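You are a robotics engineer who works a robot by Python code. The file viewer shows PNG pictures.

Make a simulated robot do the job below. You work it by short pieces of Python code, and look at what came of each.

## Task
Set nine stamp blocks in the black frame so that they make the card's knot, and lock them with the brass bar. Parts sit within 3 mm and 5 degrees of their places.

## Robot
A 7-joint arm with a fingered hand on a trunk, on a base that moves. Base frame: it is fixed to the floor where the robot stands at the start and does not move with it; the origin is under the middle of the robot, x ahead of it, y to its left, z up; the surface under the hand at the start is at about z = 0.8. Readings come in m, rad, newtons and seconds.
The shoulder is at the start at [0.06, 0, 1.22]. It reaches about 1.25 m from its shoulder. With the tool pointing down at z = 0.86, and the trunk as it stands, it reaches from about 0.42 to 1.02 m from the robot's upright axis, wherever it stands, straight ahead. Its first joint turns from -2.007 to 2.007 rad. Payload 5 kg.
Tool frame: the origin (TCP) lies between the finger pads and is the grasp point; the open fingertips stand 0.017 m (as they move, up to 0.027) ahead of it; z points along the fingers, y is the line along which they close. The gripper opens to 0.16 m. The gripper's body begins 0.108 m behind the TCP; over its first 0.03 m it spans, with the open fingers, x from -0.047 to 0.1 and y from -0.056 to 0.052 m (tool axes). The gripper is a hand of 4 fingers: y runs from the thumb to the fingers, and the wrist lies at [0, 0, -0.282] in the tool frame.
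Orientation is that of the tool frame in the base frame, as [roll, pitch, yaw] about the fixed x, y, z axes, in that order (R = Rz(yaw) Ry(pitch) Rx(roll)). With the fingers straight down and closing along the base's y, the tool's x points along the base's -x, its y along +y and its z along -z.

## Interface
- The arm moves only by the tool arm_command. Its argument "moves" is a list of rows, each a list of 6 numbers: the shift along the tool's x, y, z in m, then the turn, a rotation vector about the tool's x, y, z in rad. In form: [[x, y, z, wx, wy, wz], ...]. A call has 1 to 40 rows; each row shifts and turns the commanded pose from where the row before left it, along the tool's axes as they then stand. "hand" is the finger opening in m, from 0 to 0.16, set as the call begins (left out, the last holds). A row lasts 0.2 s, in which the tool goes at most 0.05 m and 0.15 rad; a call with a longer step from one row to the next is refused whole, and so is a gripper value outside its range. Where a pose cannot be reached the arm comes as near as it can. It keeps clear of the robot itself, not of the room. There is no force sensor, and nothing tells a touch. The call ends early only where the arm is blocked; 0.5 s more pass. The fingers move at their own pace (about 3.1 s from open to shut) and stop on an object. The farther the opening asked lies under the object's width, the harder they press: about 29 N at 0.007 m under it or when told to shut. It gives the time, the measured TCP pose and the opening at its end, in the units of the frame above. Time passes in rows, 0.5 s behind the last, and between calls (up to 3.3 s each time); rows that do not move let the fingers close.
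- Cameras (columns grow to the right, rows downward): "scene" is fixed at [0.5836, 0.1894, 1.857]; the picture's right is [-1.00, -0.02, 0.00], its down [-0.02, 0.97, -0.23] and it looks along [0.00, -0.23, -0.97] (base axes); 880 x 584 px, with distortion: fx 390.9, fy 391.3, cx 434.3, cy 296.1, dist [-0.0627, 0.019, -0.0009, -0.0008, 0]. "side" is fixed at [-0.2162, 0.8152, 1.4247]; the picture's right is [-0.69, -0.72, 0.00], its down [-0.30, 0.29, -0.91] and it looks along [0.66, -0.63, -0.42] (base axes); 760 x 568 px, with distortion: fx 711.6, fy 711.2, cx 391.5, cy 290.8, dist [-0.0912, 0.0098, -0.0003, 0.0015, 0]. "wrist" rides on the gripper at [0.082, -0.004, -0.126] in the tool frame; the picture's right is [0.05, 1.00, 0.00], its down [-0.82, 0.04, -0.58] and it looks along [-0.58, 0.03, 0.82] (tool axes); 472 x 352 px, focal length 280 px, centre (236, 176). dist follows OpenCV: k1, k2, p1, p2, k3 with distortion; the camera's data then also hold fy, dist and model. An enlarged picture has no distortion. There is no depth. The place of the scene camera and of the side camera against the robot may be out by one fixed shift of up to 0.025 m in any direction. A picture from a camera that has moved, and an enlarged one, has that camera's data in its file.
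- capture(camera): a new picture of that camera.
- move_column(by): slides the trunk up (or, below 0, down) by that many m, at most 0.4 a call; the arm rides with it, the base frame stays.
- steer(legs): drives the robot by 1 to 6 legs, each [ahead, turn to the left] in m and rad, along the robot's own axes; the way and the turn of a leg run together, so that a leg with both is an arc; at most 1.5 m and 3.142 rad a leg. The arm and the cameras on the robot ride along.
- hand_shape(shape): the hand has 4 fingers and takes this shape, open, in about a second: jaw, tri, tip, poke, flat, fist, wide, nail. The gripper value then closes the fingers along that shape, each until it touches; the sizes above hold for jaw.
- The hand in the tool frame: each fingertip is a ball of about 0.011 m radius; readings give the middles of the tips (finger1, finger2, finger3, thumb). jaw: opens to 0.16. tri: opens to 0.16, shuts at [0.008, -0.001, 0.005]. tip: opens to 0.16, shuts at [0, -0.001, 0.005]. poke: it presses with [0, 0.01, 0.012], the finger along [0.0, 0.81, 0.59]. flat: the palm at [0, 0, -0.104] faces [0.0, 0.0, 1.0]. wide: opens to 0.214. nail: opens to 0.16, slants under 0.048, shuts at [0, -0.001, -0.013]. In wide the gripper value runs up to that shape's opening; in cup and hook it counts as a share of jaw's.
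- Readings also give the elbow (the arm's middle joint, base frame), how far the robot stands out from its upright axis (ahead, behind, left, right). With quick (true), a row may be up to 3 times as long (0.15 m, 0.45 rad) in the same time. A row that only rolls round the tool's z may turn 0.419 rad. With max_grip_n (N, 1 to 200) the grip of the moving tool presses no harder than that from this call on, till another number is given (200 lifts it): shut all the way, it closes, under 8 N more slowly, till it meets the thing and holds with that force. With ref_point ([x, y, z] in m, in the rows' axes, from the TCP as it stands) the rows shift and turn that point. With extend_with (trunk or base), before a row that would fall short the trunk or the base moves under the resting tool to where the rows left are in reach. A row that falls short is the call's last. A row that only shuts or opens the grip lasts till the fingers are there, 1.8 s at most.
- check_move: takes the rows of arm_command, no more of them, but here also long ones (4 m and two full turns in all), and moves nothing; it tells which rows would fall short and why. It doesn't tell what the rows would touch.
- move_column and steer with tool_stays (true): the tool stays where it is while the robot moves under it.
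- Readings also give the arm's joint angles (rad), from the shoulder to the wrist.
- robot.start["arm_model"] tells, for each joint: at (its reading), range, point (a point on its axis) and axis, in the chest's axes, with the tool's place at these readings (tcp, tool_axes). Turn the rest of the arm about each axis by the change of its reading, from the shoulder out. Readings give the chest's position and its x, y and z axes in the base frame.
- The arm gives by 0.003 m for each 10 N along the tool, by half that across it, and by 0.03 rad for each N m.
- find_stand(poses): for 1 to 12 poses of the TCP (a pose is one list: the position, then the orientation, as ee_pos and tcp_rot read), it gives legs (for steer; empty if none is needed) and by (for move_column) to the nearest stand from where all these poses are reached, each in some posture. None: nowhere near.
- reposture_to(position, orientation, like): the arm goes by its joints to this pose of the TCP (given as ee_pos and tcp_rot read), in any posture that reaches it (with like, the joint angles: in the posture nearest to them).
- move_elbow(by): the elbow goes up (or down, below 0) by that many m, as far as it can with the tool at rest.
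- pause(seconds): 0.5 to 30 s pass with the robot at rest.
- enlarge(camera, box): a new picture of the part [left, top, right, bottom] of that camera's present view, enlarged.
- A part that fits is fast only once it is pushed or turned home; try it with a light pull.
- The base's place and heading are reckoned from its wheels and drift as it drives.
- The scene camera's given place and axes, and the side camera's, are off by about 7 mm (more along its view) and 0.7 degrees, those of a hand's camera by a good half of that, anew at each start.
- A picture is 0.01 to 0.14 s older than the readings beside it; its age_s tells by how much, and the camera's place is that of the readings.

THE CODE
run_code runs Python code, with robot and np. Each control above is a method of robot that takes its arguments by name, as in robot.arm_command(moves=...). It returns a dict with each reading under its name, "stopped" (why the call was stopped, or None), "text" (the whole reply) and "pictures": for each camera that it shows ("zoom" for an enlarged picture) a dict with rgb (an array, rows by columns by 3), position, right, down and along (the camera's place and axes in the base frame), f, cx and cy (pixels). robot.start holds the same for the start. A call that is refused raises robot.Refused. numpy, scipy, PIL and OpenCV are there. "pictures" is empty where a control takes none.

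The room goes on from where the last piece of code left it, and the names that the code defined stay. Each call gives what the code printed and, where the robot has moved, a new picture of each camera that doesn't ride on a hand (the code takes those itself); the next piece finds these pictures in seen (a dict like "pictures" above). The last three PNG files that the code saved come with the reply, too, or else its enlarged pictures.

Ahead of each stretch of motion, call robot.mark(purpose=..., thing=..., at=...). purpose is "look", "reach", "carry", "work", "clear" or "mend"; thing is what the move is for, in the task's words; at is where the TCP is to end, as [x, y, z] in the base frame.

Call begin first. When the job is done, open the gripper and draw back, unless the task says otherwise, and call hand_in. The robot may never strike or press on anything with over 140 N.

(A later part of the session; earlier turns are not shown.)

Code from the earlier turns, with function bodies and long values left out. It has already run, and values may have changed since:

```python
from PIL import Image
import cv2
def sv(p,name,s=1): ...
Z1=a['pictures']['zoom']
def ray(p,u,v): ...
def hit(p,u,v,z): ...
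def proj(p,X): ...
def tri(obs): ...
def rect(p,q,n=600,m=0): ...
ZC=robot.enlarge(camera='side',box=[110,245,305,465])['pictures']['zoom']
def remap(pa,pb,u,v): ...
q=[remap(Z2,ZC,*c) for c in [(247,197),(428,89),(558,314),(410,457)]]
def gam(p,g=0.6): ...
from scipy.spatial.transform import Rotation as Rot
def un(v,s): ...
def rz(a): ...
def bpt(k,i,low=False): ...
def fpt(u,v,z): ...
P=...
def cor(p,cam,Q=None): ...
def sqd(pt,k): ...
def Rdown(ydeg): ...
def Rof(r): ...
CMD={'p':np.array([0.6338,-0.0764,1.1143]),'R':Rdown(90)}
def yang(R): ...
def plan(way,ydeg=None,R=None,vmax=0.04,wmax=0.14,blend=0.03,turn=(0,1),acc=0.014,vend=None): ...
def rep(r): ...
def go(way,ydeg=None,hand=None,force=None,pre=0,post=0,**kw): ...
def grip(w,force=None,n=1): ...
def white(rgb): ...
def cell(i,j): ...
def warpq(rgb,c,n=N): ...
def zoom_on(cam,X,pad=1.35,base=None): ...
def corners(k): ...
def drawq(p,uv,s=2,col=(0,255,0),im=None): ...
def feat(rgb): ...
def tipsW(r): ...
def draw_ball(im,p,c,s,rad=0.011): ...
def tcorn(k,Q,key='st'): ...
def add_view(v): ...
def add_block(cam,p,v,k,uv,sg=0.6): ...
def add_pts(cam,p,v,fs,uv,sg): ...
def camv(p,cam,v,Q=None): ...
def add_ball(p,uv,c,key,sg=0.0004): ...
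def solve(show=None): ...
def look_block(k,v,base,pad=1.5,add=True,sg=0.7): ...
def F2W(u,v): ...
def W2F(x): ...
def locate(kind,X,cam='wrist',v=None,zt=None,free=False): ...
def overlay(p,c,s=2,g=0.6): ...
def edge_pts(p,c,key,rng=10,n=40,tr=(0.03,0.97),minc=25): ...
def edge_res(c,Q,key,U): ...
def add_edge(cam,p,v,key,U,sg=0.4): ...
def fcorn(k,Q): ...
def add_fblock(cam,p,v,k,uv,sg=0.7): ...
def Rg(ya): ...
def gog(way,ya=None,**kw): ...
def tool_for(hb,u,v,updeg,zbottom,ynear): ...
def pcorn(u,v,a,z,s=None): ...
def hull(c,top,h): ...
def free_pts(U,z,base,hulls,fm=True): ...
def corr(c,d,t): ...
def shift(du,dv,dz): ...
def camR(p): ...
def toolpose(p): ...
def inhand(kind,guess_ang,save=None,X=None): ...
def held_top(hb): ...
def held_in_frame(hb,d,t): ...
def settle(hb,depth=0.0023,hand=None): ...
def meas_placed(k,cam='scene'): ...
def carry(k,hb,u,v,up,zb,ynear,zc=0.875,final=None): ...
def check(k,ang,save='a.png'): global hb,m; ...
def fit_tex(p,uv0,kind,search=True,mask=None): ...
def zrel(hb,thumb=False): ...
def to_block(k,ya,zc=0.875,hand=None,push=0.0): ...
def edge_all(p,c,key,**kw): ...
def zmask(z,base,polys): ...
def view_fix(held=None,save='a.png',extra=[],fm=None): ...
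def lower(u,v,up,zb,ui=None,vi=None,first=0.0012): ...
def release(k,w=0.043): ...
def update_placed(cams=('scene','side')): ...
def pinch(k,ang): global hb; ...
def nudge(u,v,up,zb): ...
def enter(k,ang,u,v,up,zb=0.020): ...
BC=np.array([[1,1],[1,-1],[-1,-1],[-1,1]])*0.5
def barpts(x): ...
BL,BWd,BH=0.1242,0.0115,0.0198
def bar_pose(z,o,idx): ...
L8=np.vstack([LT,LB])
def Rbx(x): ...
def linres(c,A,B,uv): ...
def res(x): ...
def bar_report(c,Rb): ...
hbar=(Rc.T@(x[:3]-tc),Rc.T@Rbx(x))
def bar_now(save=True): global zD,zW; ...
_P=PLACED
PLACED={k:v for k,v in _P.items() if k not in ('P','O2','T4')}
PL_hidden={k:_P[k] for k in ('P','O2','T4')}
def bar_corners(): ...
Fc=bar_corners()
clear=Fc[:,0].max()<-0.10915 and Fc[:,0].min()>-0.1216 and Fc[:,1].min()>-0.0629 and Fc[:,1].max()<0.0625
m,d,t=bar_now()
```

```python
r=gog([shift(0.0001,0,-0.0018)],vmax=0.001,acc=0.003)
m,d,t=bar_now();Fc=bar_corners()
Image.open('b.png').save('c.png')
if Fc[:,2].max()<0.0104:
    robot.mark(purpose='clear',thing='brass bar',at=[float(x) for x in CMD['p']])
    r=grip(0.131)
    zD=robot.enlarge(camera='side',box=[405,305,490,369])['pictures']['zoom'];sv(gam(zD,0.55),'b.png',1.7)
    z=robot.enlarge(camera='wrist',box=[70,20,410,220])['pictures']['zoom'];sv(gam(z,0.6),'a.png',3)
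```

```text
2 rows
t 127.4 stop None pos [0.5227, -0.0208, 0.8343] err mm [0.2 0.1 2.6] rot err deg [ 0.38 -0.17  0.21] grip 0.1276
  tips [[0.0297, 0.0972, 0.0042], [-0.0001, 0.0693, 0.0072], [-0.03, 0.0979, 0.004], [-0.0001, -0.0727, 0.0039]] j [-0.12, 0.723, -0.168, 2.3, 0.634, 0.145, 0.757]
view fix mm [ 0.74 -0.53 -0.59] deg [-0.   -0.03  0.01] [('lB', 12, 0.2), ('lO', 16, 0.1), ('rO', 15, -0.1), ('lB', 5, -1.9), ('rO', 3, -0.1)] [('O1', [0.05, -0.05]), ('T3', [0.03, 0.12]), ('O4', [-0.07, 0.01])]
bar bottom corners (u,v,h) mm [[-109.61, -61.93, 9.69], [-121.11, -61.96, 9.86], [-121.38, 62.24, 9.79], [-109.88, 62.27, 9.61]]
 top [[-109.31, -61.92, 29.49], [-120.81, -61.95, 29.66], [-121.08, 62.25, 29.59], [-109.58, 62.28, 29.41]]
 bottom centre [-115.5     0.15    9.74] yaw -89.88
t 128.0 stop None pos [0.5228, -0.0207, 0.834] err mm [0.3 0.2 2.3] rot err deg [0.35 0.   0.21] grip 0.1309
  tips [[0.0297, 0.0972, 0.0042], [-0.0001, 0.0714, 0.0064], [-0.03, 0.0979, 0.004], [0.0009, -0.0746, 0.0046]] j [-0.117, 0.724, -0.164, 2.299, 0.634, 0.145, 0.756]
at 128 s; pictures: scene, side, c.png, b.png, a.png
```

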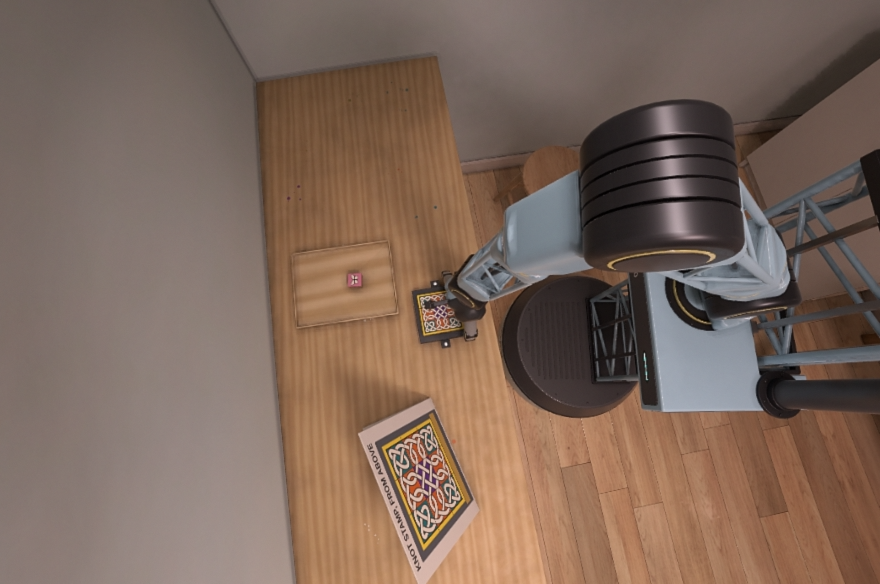

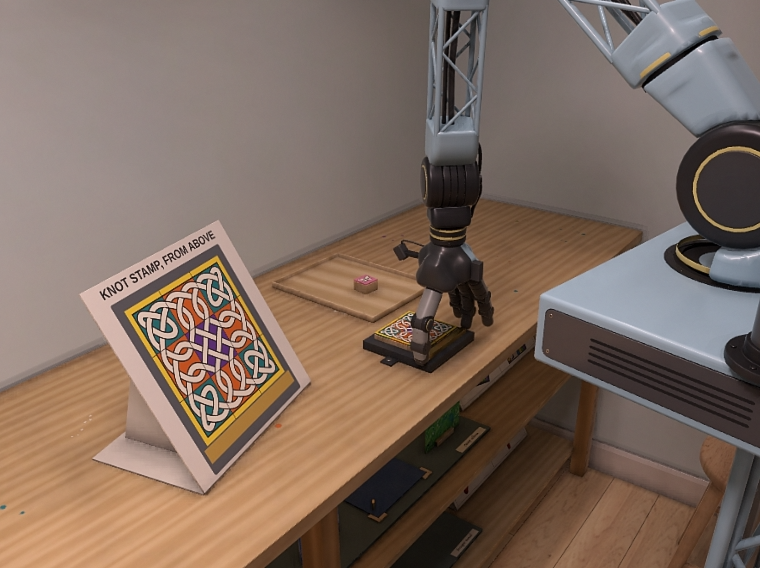

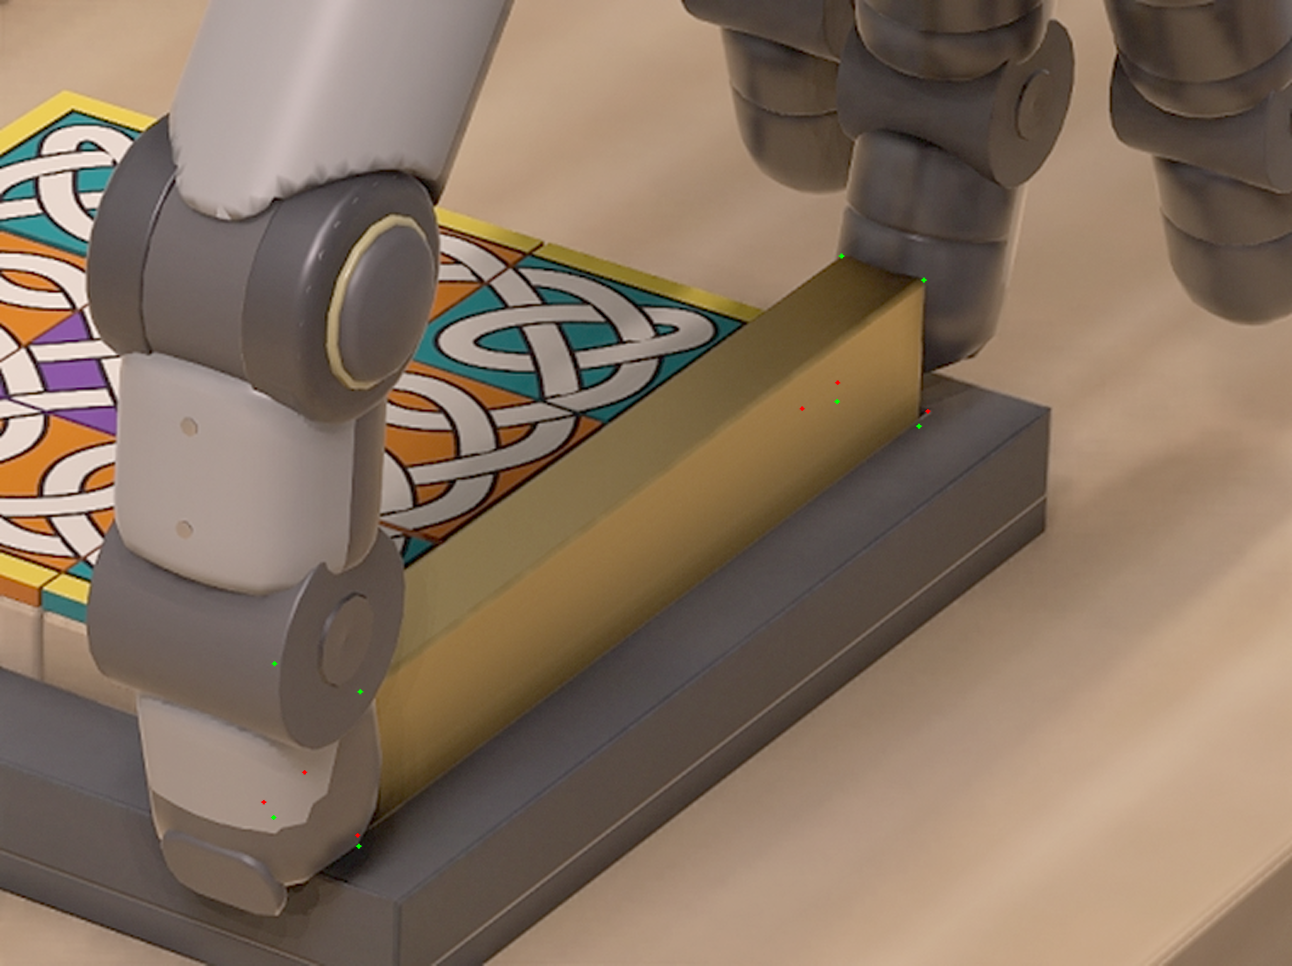

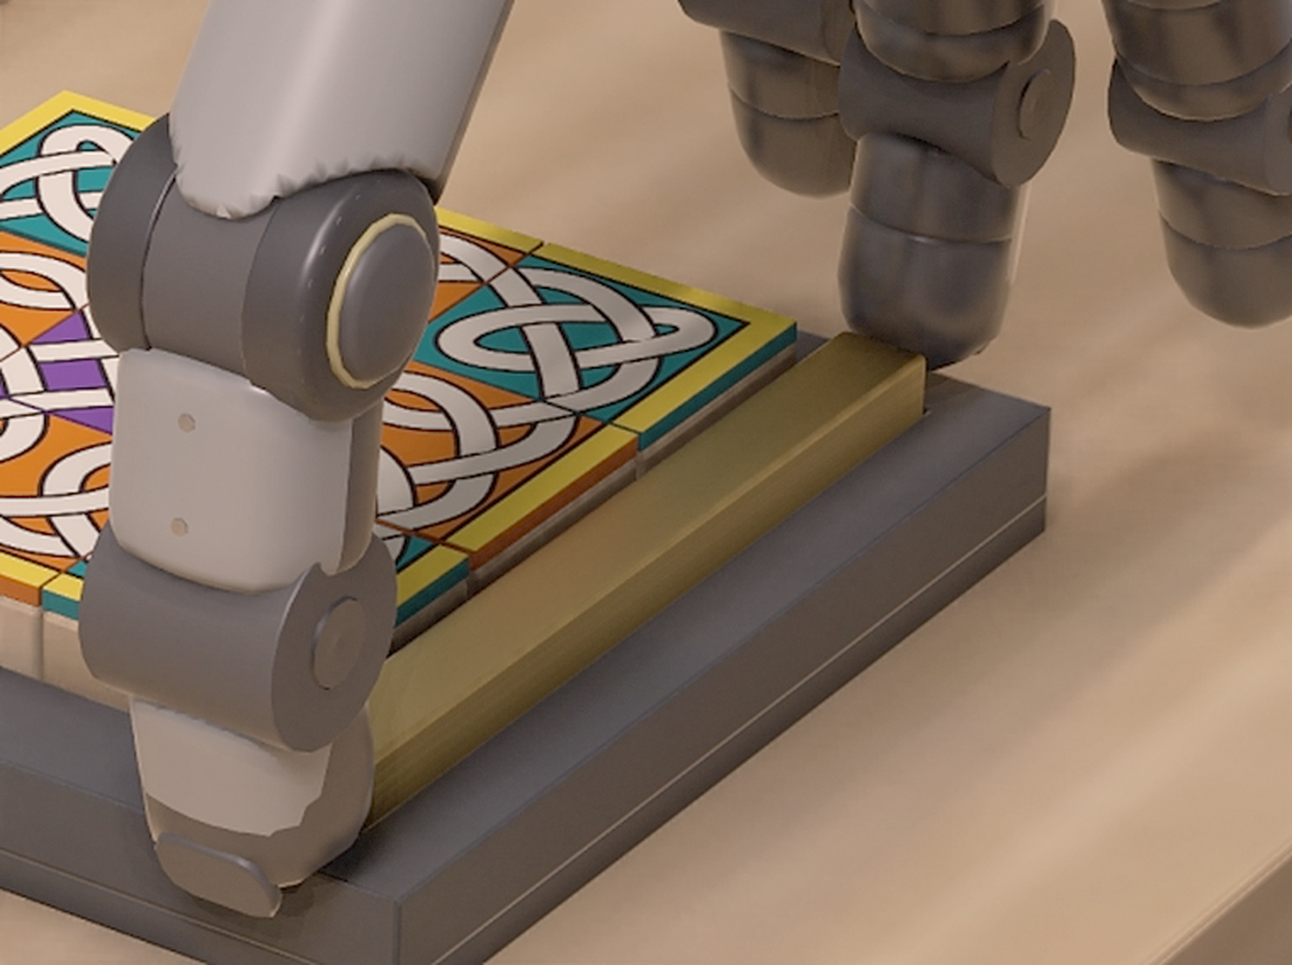

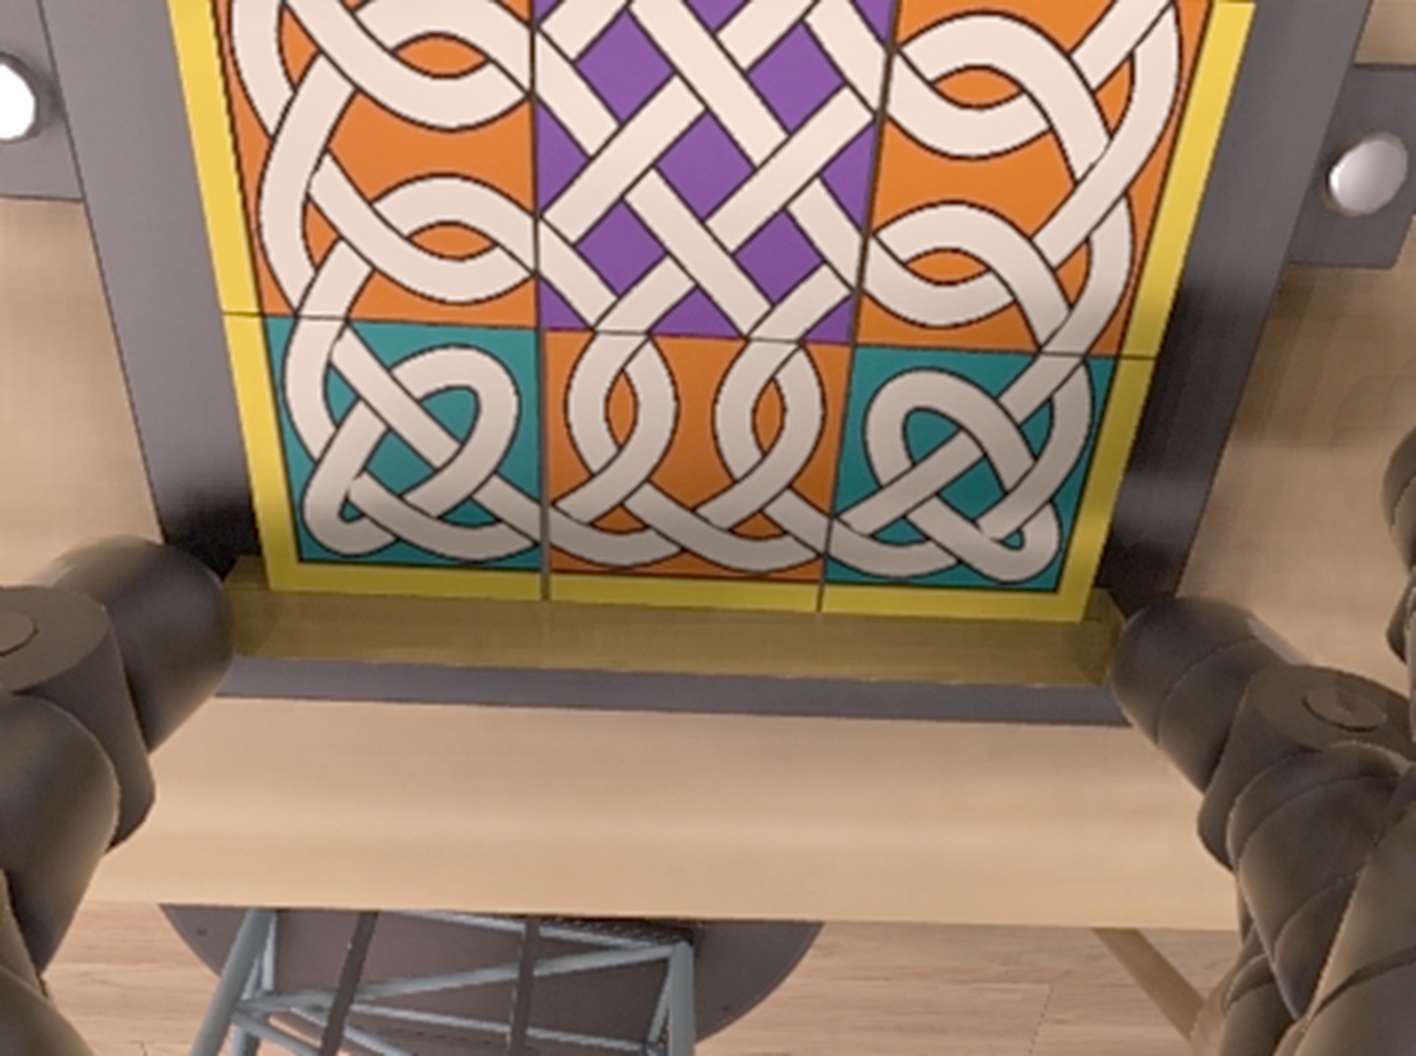

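```python
c=cor(zD,'side');o,dd=ray(c,*un((926,356),1.7));n=np.array([np.cos(P['fa']),np.sin(P['fa']),0]);X=o+dd*((np.array([*F2W(-0.1211,0),0])-o)@n)/(dd@n)
print('bar top corner',W2F(X)*1000,(X[2]-P['zfl'])*1000)
TH=np.radians(0.6)
top=shift(-0.0018,0,0);top[2]=0.8455
robot.mark(purpose='work',thing='brass bar',at=[float(top[0]),float(top[1]),0.840])
r=gog([top],acc=0.008)
low=top.copy();low[2]=0.8372
r=gog([low],hand=0.097,pre=3,vmax=0.003,acc=0.004)
zD=robot.enlarge(camera='side',box=[405,305,490,369])['pictures']['zoom'];sv(gam(zD,0.55),'b.png',1.7)
z=robot.enlarge(camera='wrist',box=[70,20,410,220])['pictures']['zoom'];sv(gam(z,0.6),'a.png',3)
```

```text
bar top corner [-121.1     -62.9745] 18.944395792312886
2 rows
t 128.9 stop None pos [0.5219, -0.0199, 0.8467] err mm [1.2 1.4 1.2] rot err deg [-0.27  0.18  0.33] grip 0.137
  tips [[0.03, 0.1156, -0.0084], [0.0, 0.0744, 0.0073], [-0.0304, 0.1146, -0.0077], [0.0, -0.0775, 0.0051]] j [-0.133, 0.696, -0.188, 2.304, 0.623, 0.183, 0.761]
6 rows
t 131.5 stop None pos [0.521, -0.0212, 0.8407] err mm [0.3 0.1 3.5] rot err deg [-0.05  0.22  0.21] grip 0.0977
  tips [[0.0297, 0.1226, -0.0129], [-0.0006, 0.0596, 0.0057], [-0.03, 0.1242, -0.014], [0.0002, -0.0607, 0.0041]] j [-0.115, 0.71, -0.173, 2.3, 0.628, 0.171, 0.754]
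at 132 s; pictures: scene, side, b.png, a.png
```

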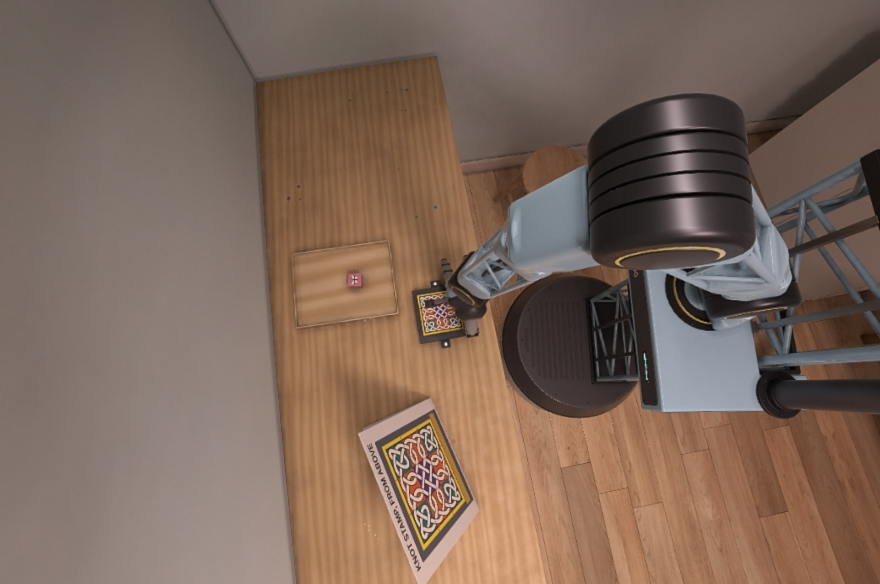

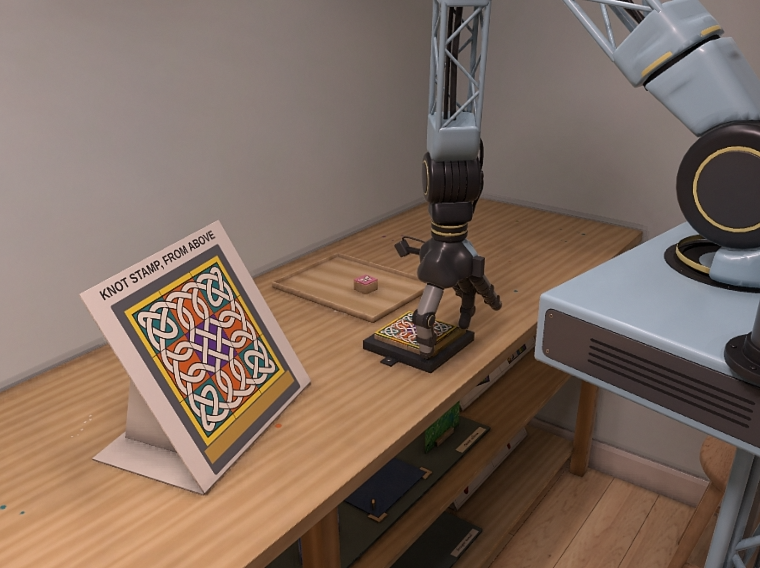

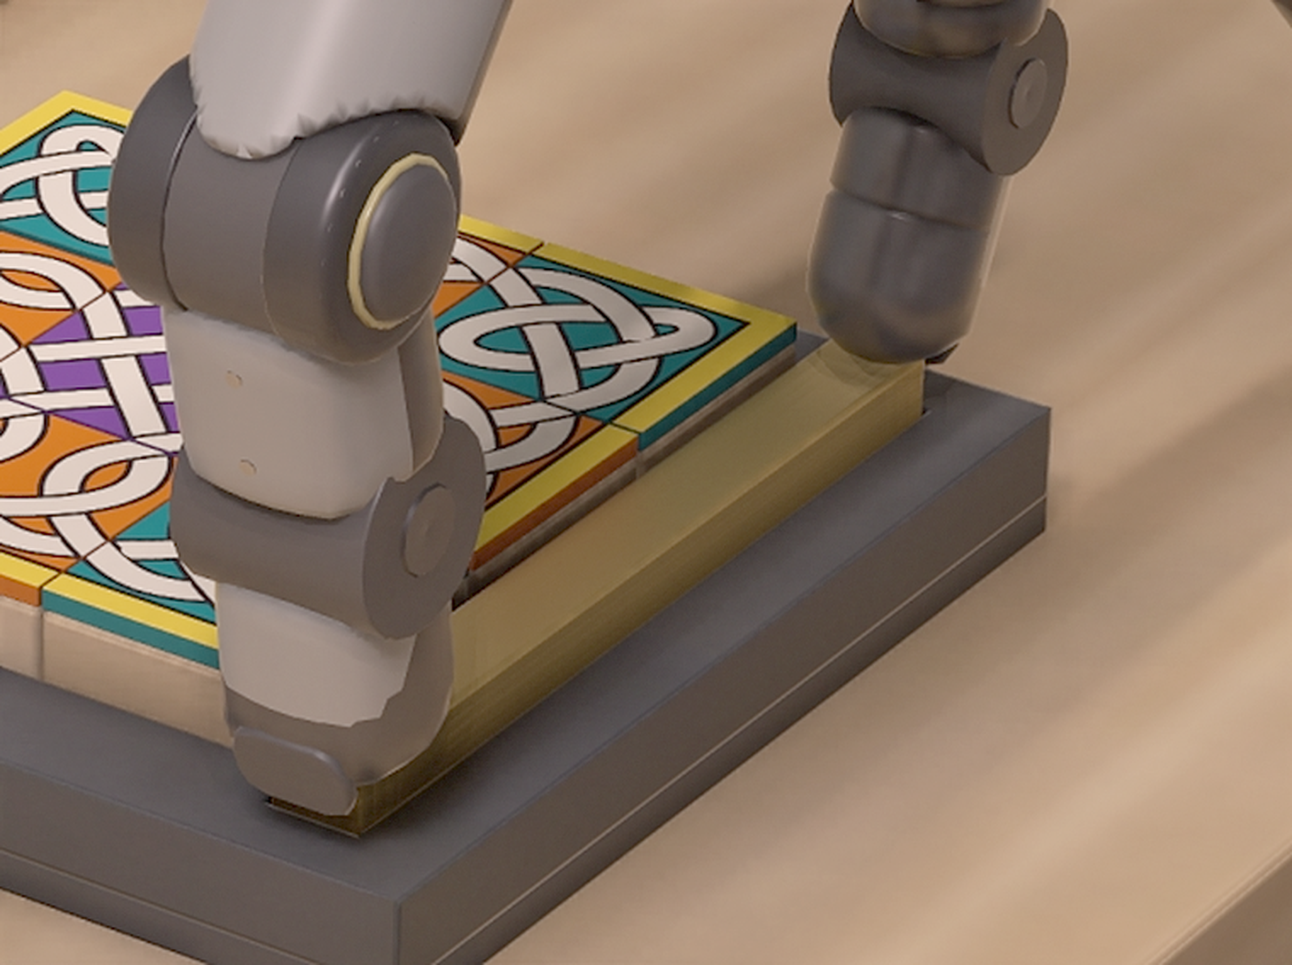

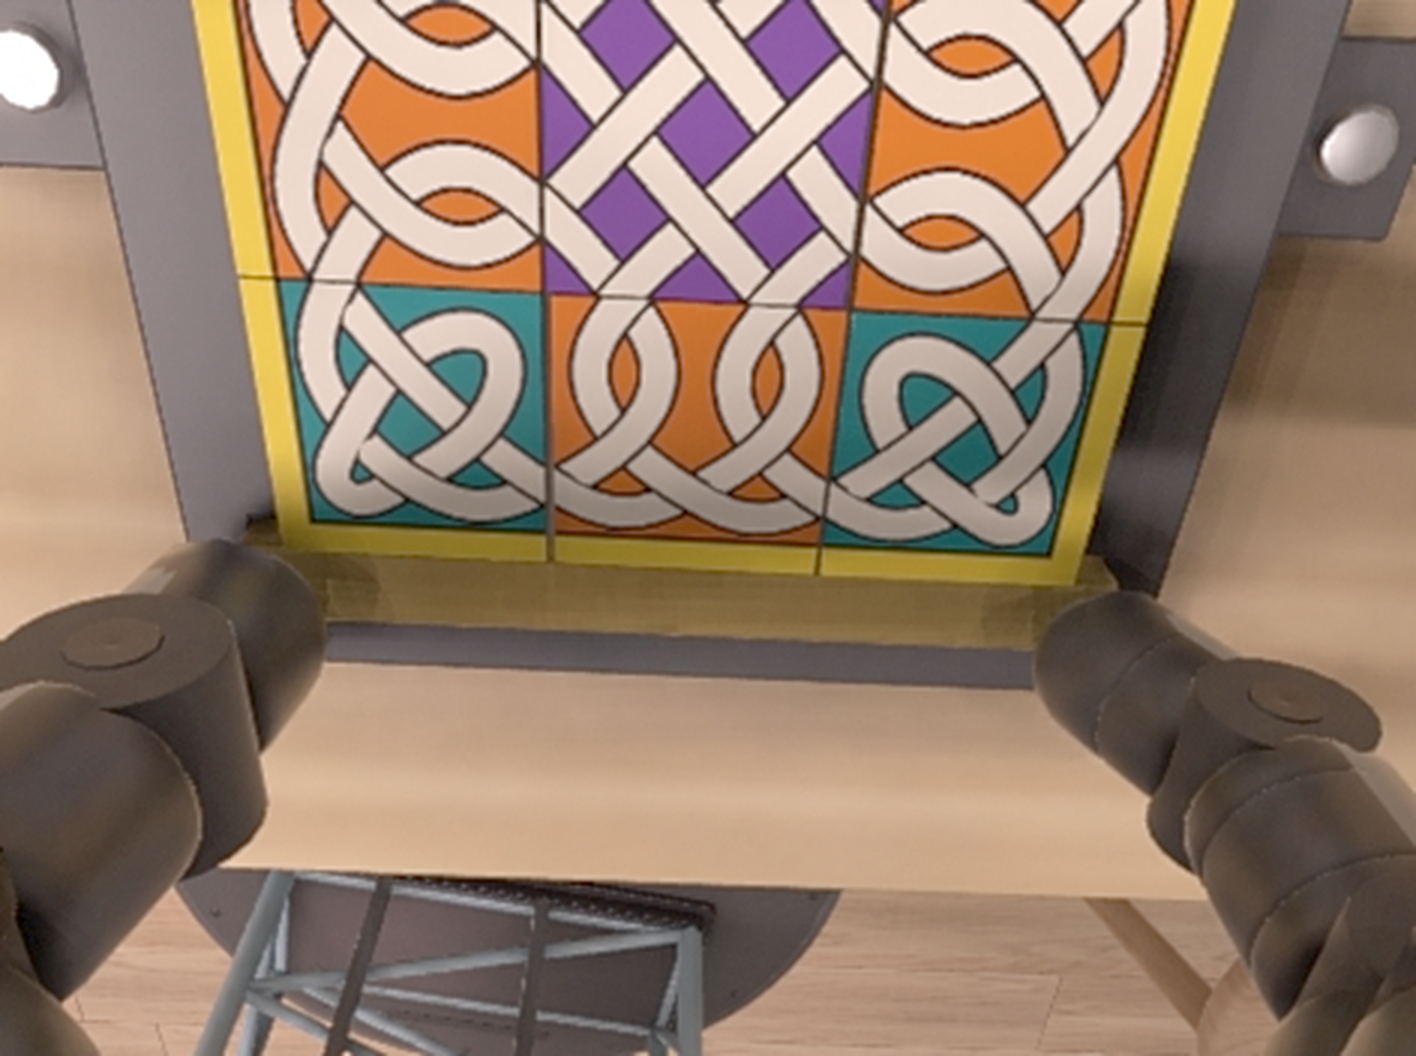

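```python
p=CMD['p'];end=[0.58,-0.21,1.0]
robot.mark(purpose='clear',thing='brass bar',at=end)
r=gog([[p[0],p[1],0.92],end],hand=0.15,blend=0.04)
PLACED.update(PL_hidden)
update_placed()
FZ=robot.enlarge(camera='scene',box=[405,275,485,350])['pictures']['zoom'];cz=cor(FZ,'scene')
Q4=np.array([[*F2W(u,v),P['zfl']+P['H']] for u,v in [(0,0.0546),(0,-0.0546),(-0.1092,-0.0546),(-0.1092,0.0546)]])
fin=rect(FZ,proj(cz,Q4),500,100);sv(np.hstack([fin,rect(ZC,q,500,100)]),'a.png')
zD=robot.enlarge(camera='side',box=[358,298,480,385])['pictures']['zoom'];cd=cor(zD,'side')
im=cv2.resize(gam(zD,0.65),None,fx=1.7,fy=1.7,interpolation=cv2.INTER_CUBIC)
Xb=np.c_[F2W(-0.11535,0)+(BC*[BL,BWd])@rz(P['fa']-np.pi/2).T,np.full(4,P['zfl']+BH)];drawq(zD,proj(cd,Xb),1.7,im=im);sv(im,'b.png')
Z9=robot.enlarge(camera='scene',box=[280,230,410,340])['pictures']['zoom'];sv(np.hstack([Z1['rgb'],Z9['rgb']]),'c.png',0.8)
```

```text
10 rows
t 134.0 stop None pos [0.5815, -0.209, 1.0019] err mm [1.5 1.  1.9] rot err deg [ 0.07 -0.1   0.21] grip 0.1498
  tips [[0.0297, 0.1226, -0.0129], [-0.0008, 0.0857, 0.0058], [-0.03, 0.1242, -0.014], [0.0008, -0.088, 0.0046]] j [-0.033, 0.532, -0.499, 2.077, 0.414, 0.623, 0.642]
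O1 [('scene', 0.1, -53.92, -36.8, np.float64(-90.0)), ('side', 0.07, -53.97, -36.72, np.float64(-90.0))]
T1 [('scene', 0.1, -17.97, -36.8, np.float64(-90.0)), ('side', 0.06, -18.0, -36.68, np.float64(-90.1))]
T3 [('scene', 0.1, -90.23, -36.83, np.float64(-180.1)), ('side', 0.13, -90.15, -36.73, np.float64(-180.0))]
T2 [('scene', 0.1, -17.9, 36.47, np.float64(-0.1)), ('side', 0.13, -17.82, 36.58, np.float64(-0.0))]
O4 [('scene', 0.1, -53.96, 36.4, np.float64(89.8)), ('side', 0.06, -53.9, 36.54, np.float64(89.8))]
O3 [('scene', 0.1, -17.98, 0.39, np.float64(-0.3)), ('side', 0.14, -17.96, 0.42, np.float64(-0.2))]
P [('scene', 0.13, -53.99, 0.09, np.float64(-90.2)), ('side', 0.04, -54.0, 0.04, np.float64(-90.2))]
O2 [('scene', 0.09, -90.0, -0.49, np.float64(-180.2)), ('side', 0.13, -90.06, -0.21, np.float64(-180.3))]
T4 [('scene', 0.1, -90.03, 36.33, np.float64(89.8)), ('side', 0.05, -89.94, 36.64, np.float64(89.8))]
at 134 s; pictures: scene, side, a.png, b.png, c.png
```

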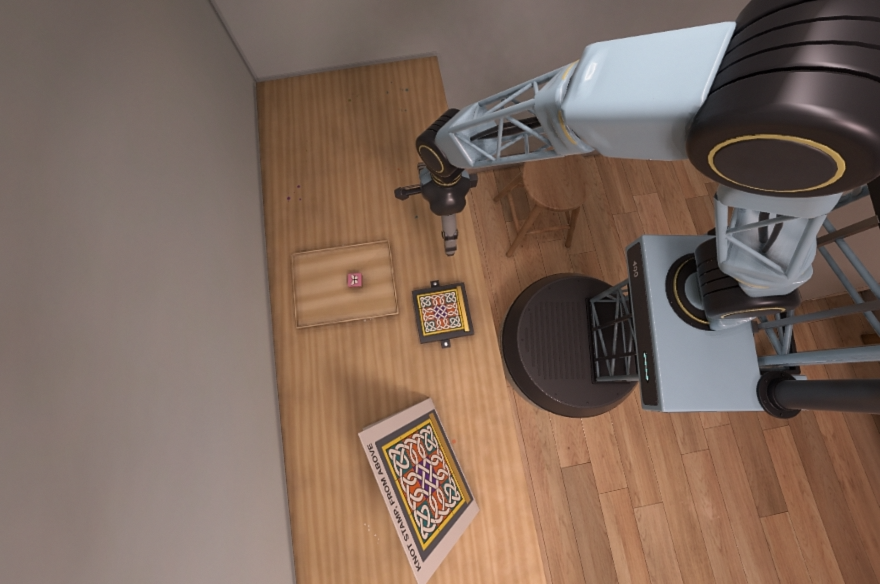

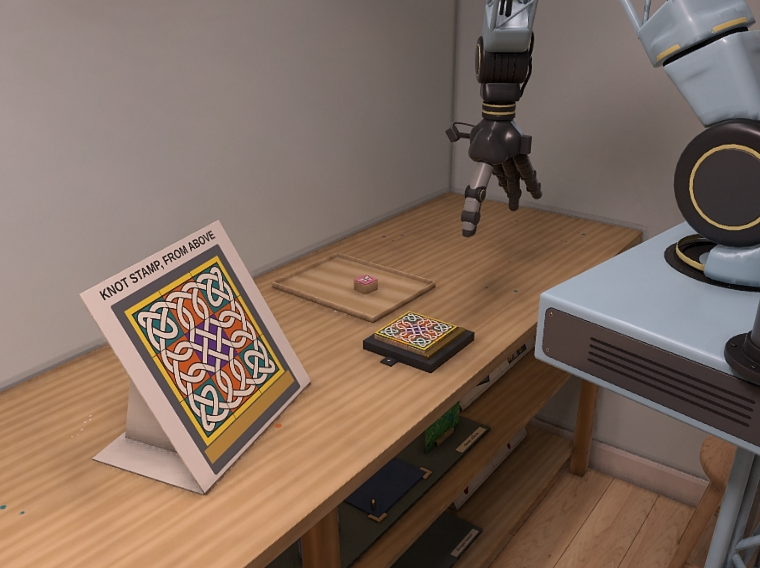

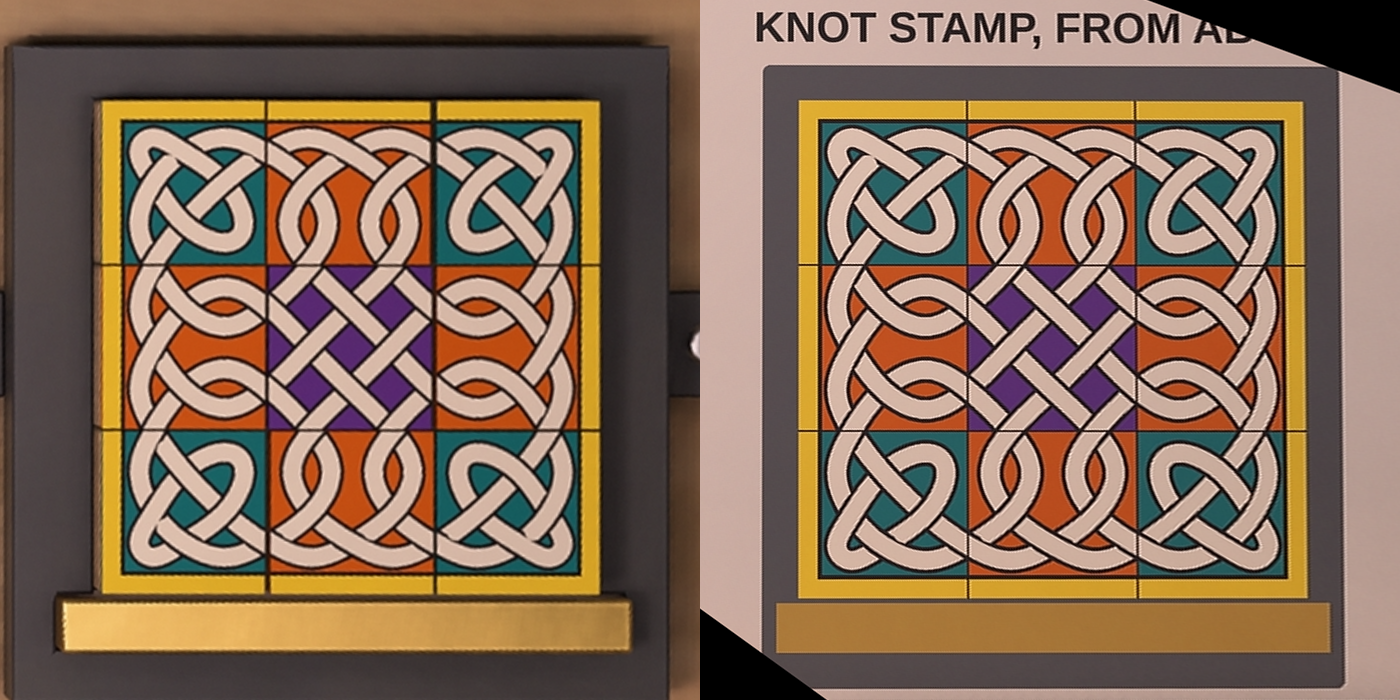

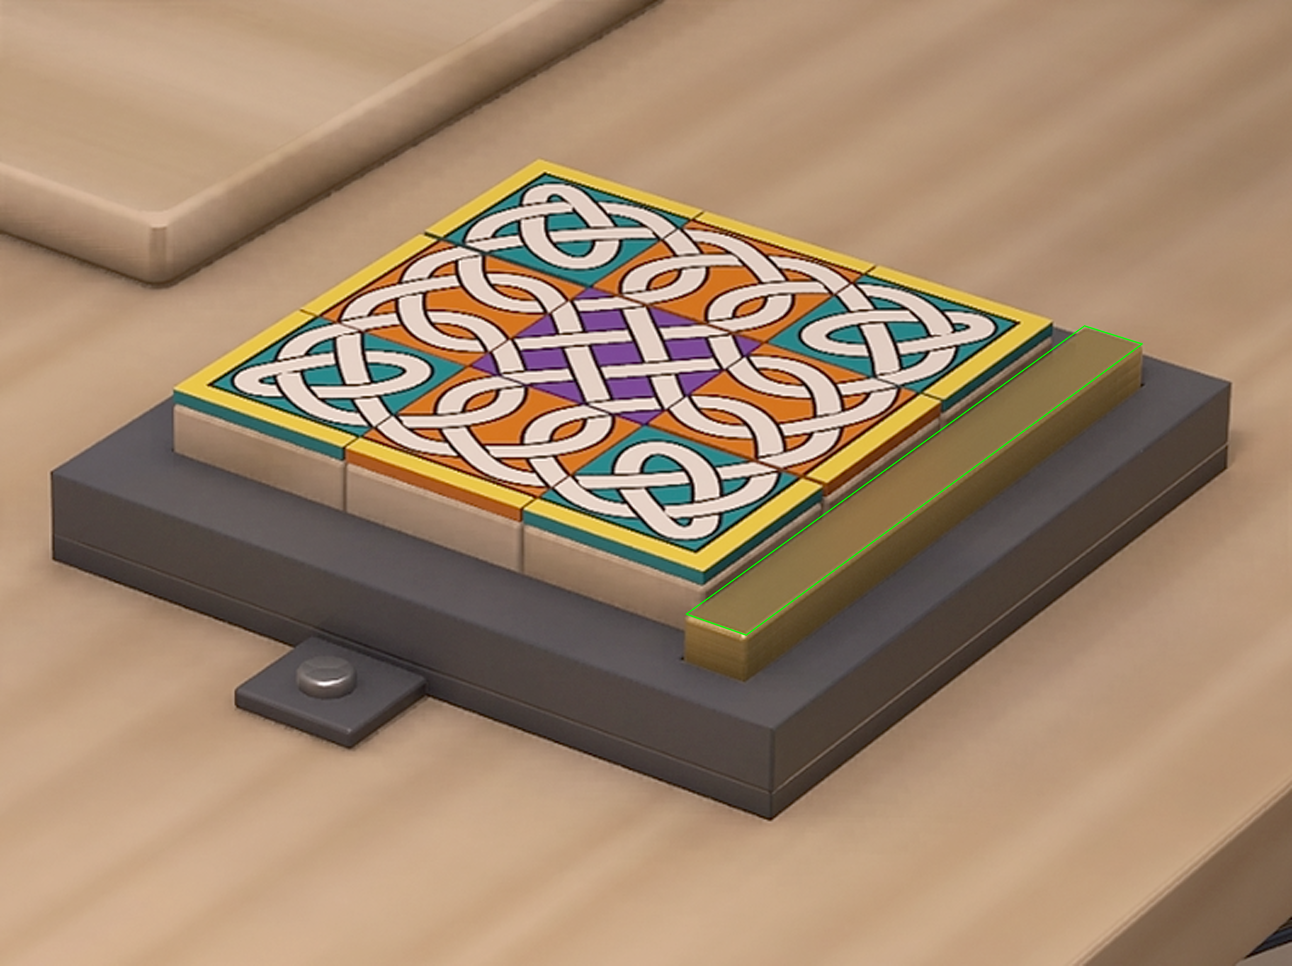

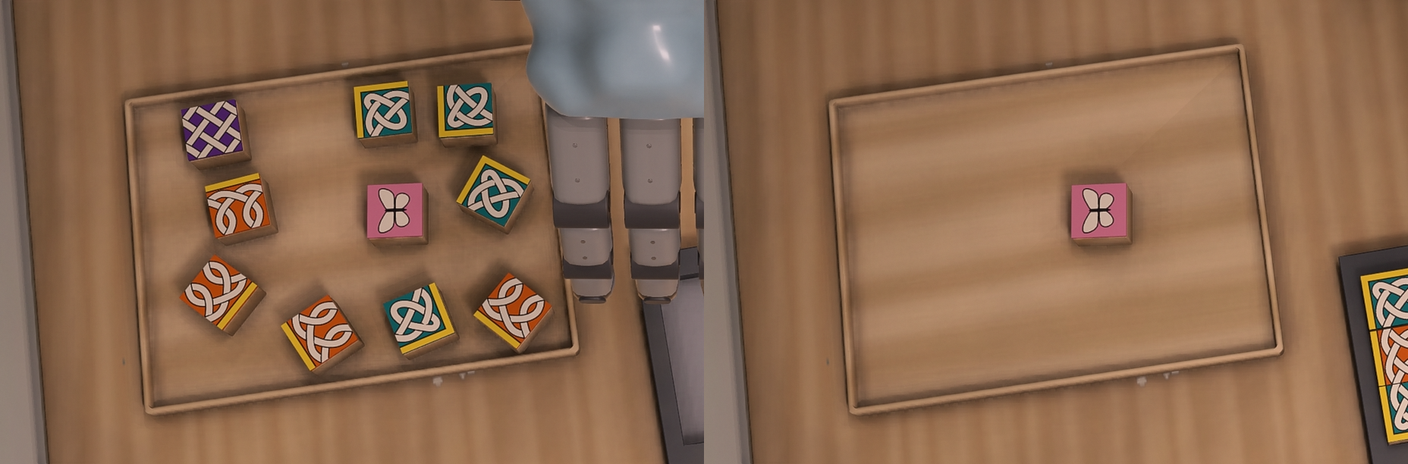

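Request:
hand_in()

```text
Handed in.
```

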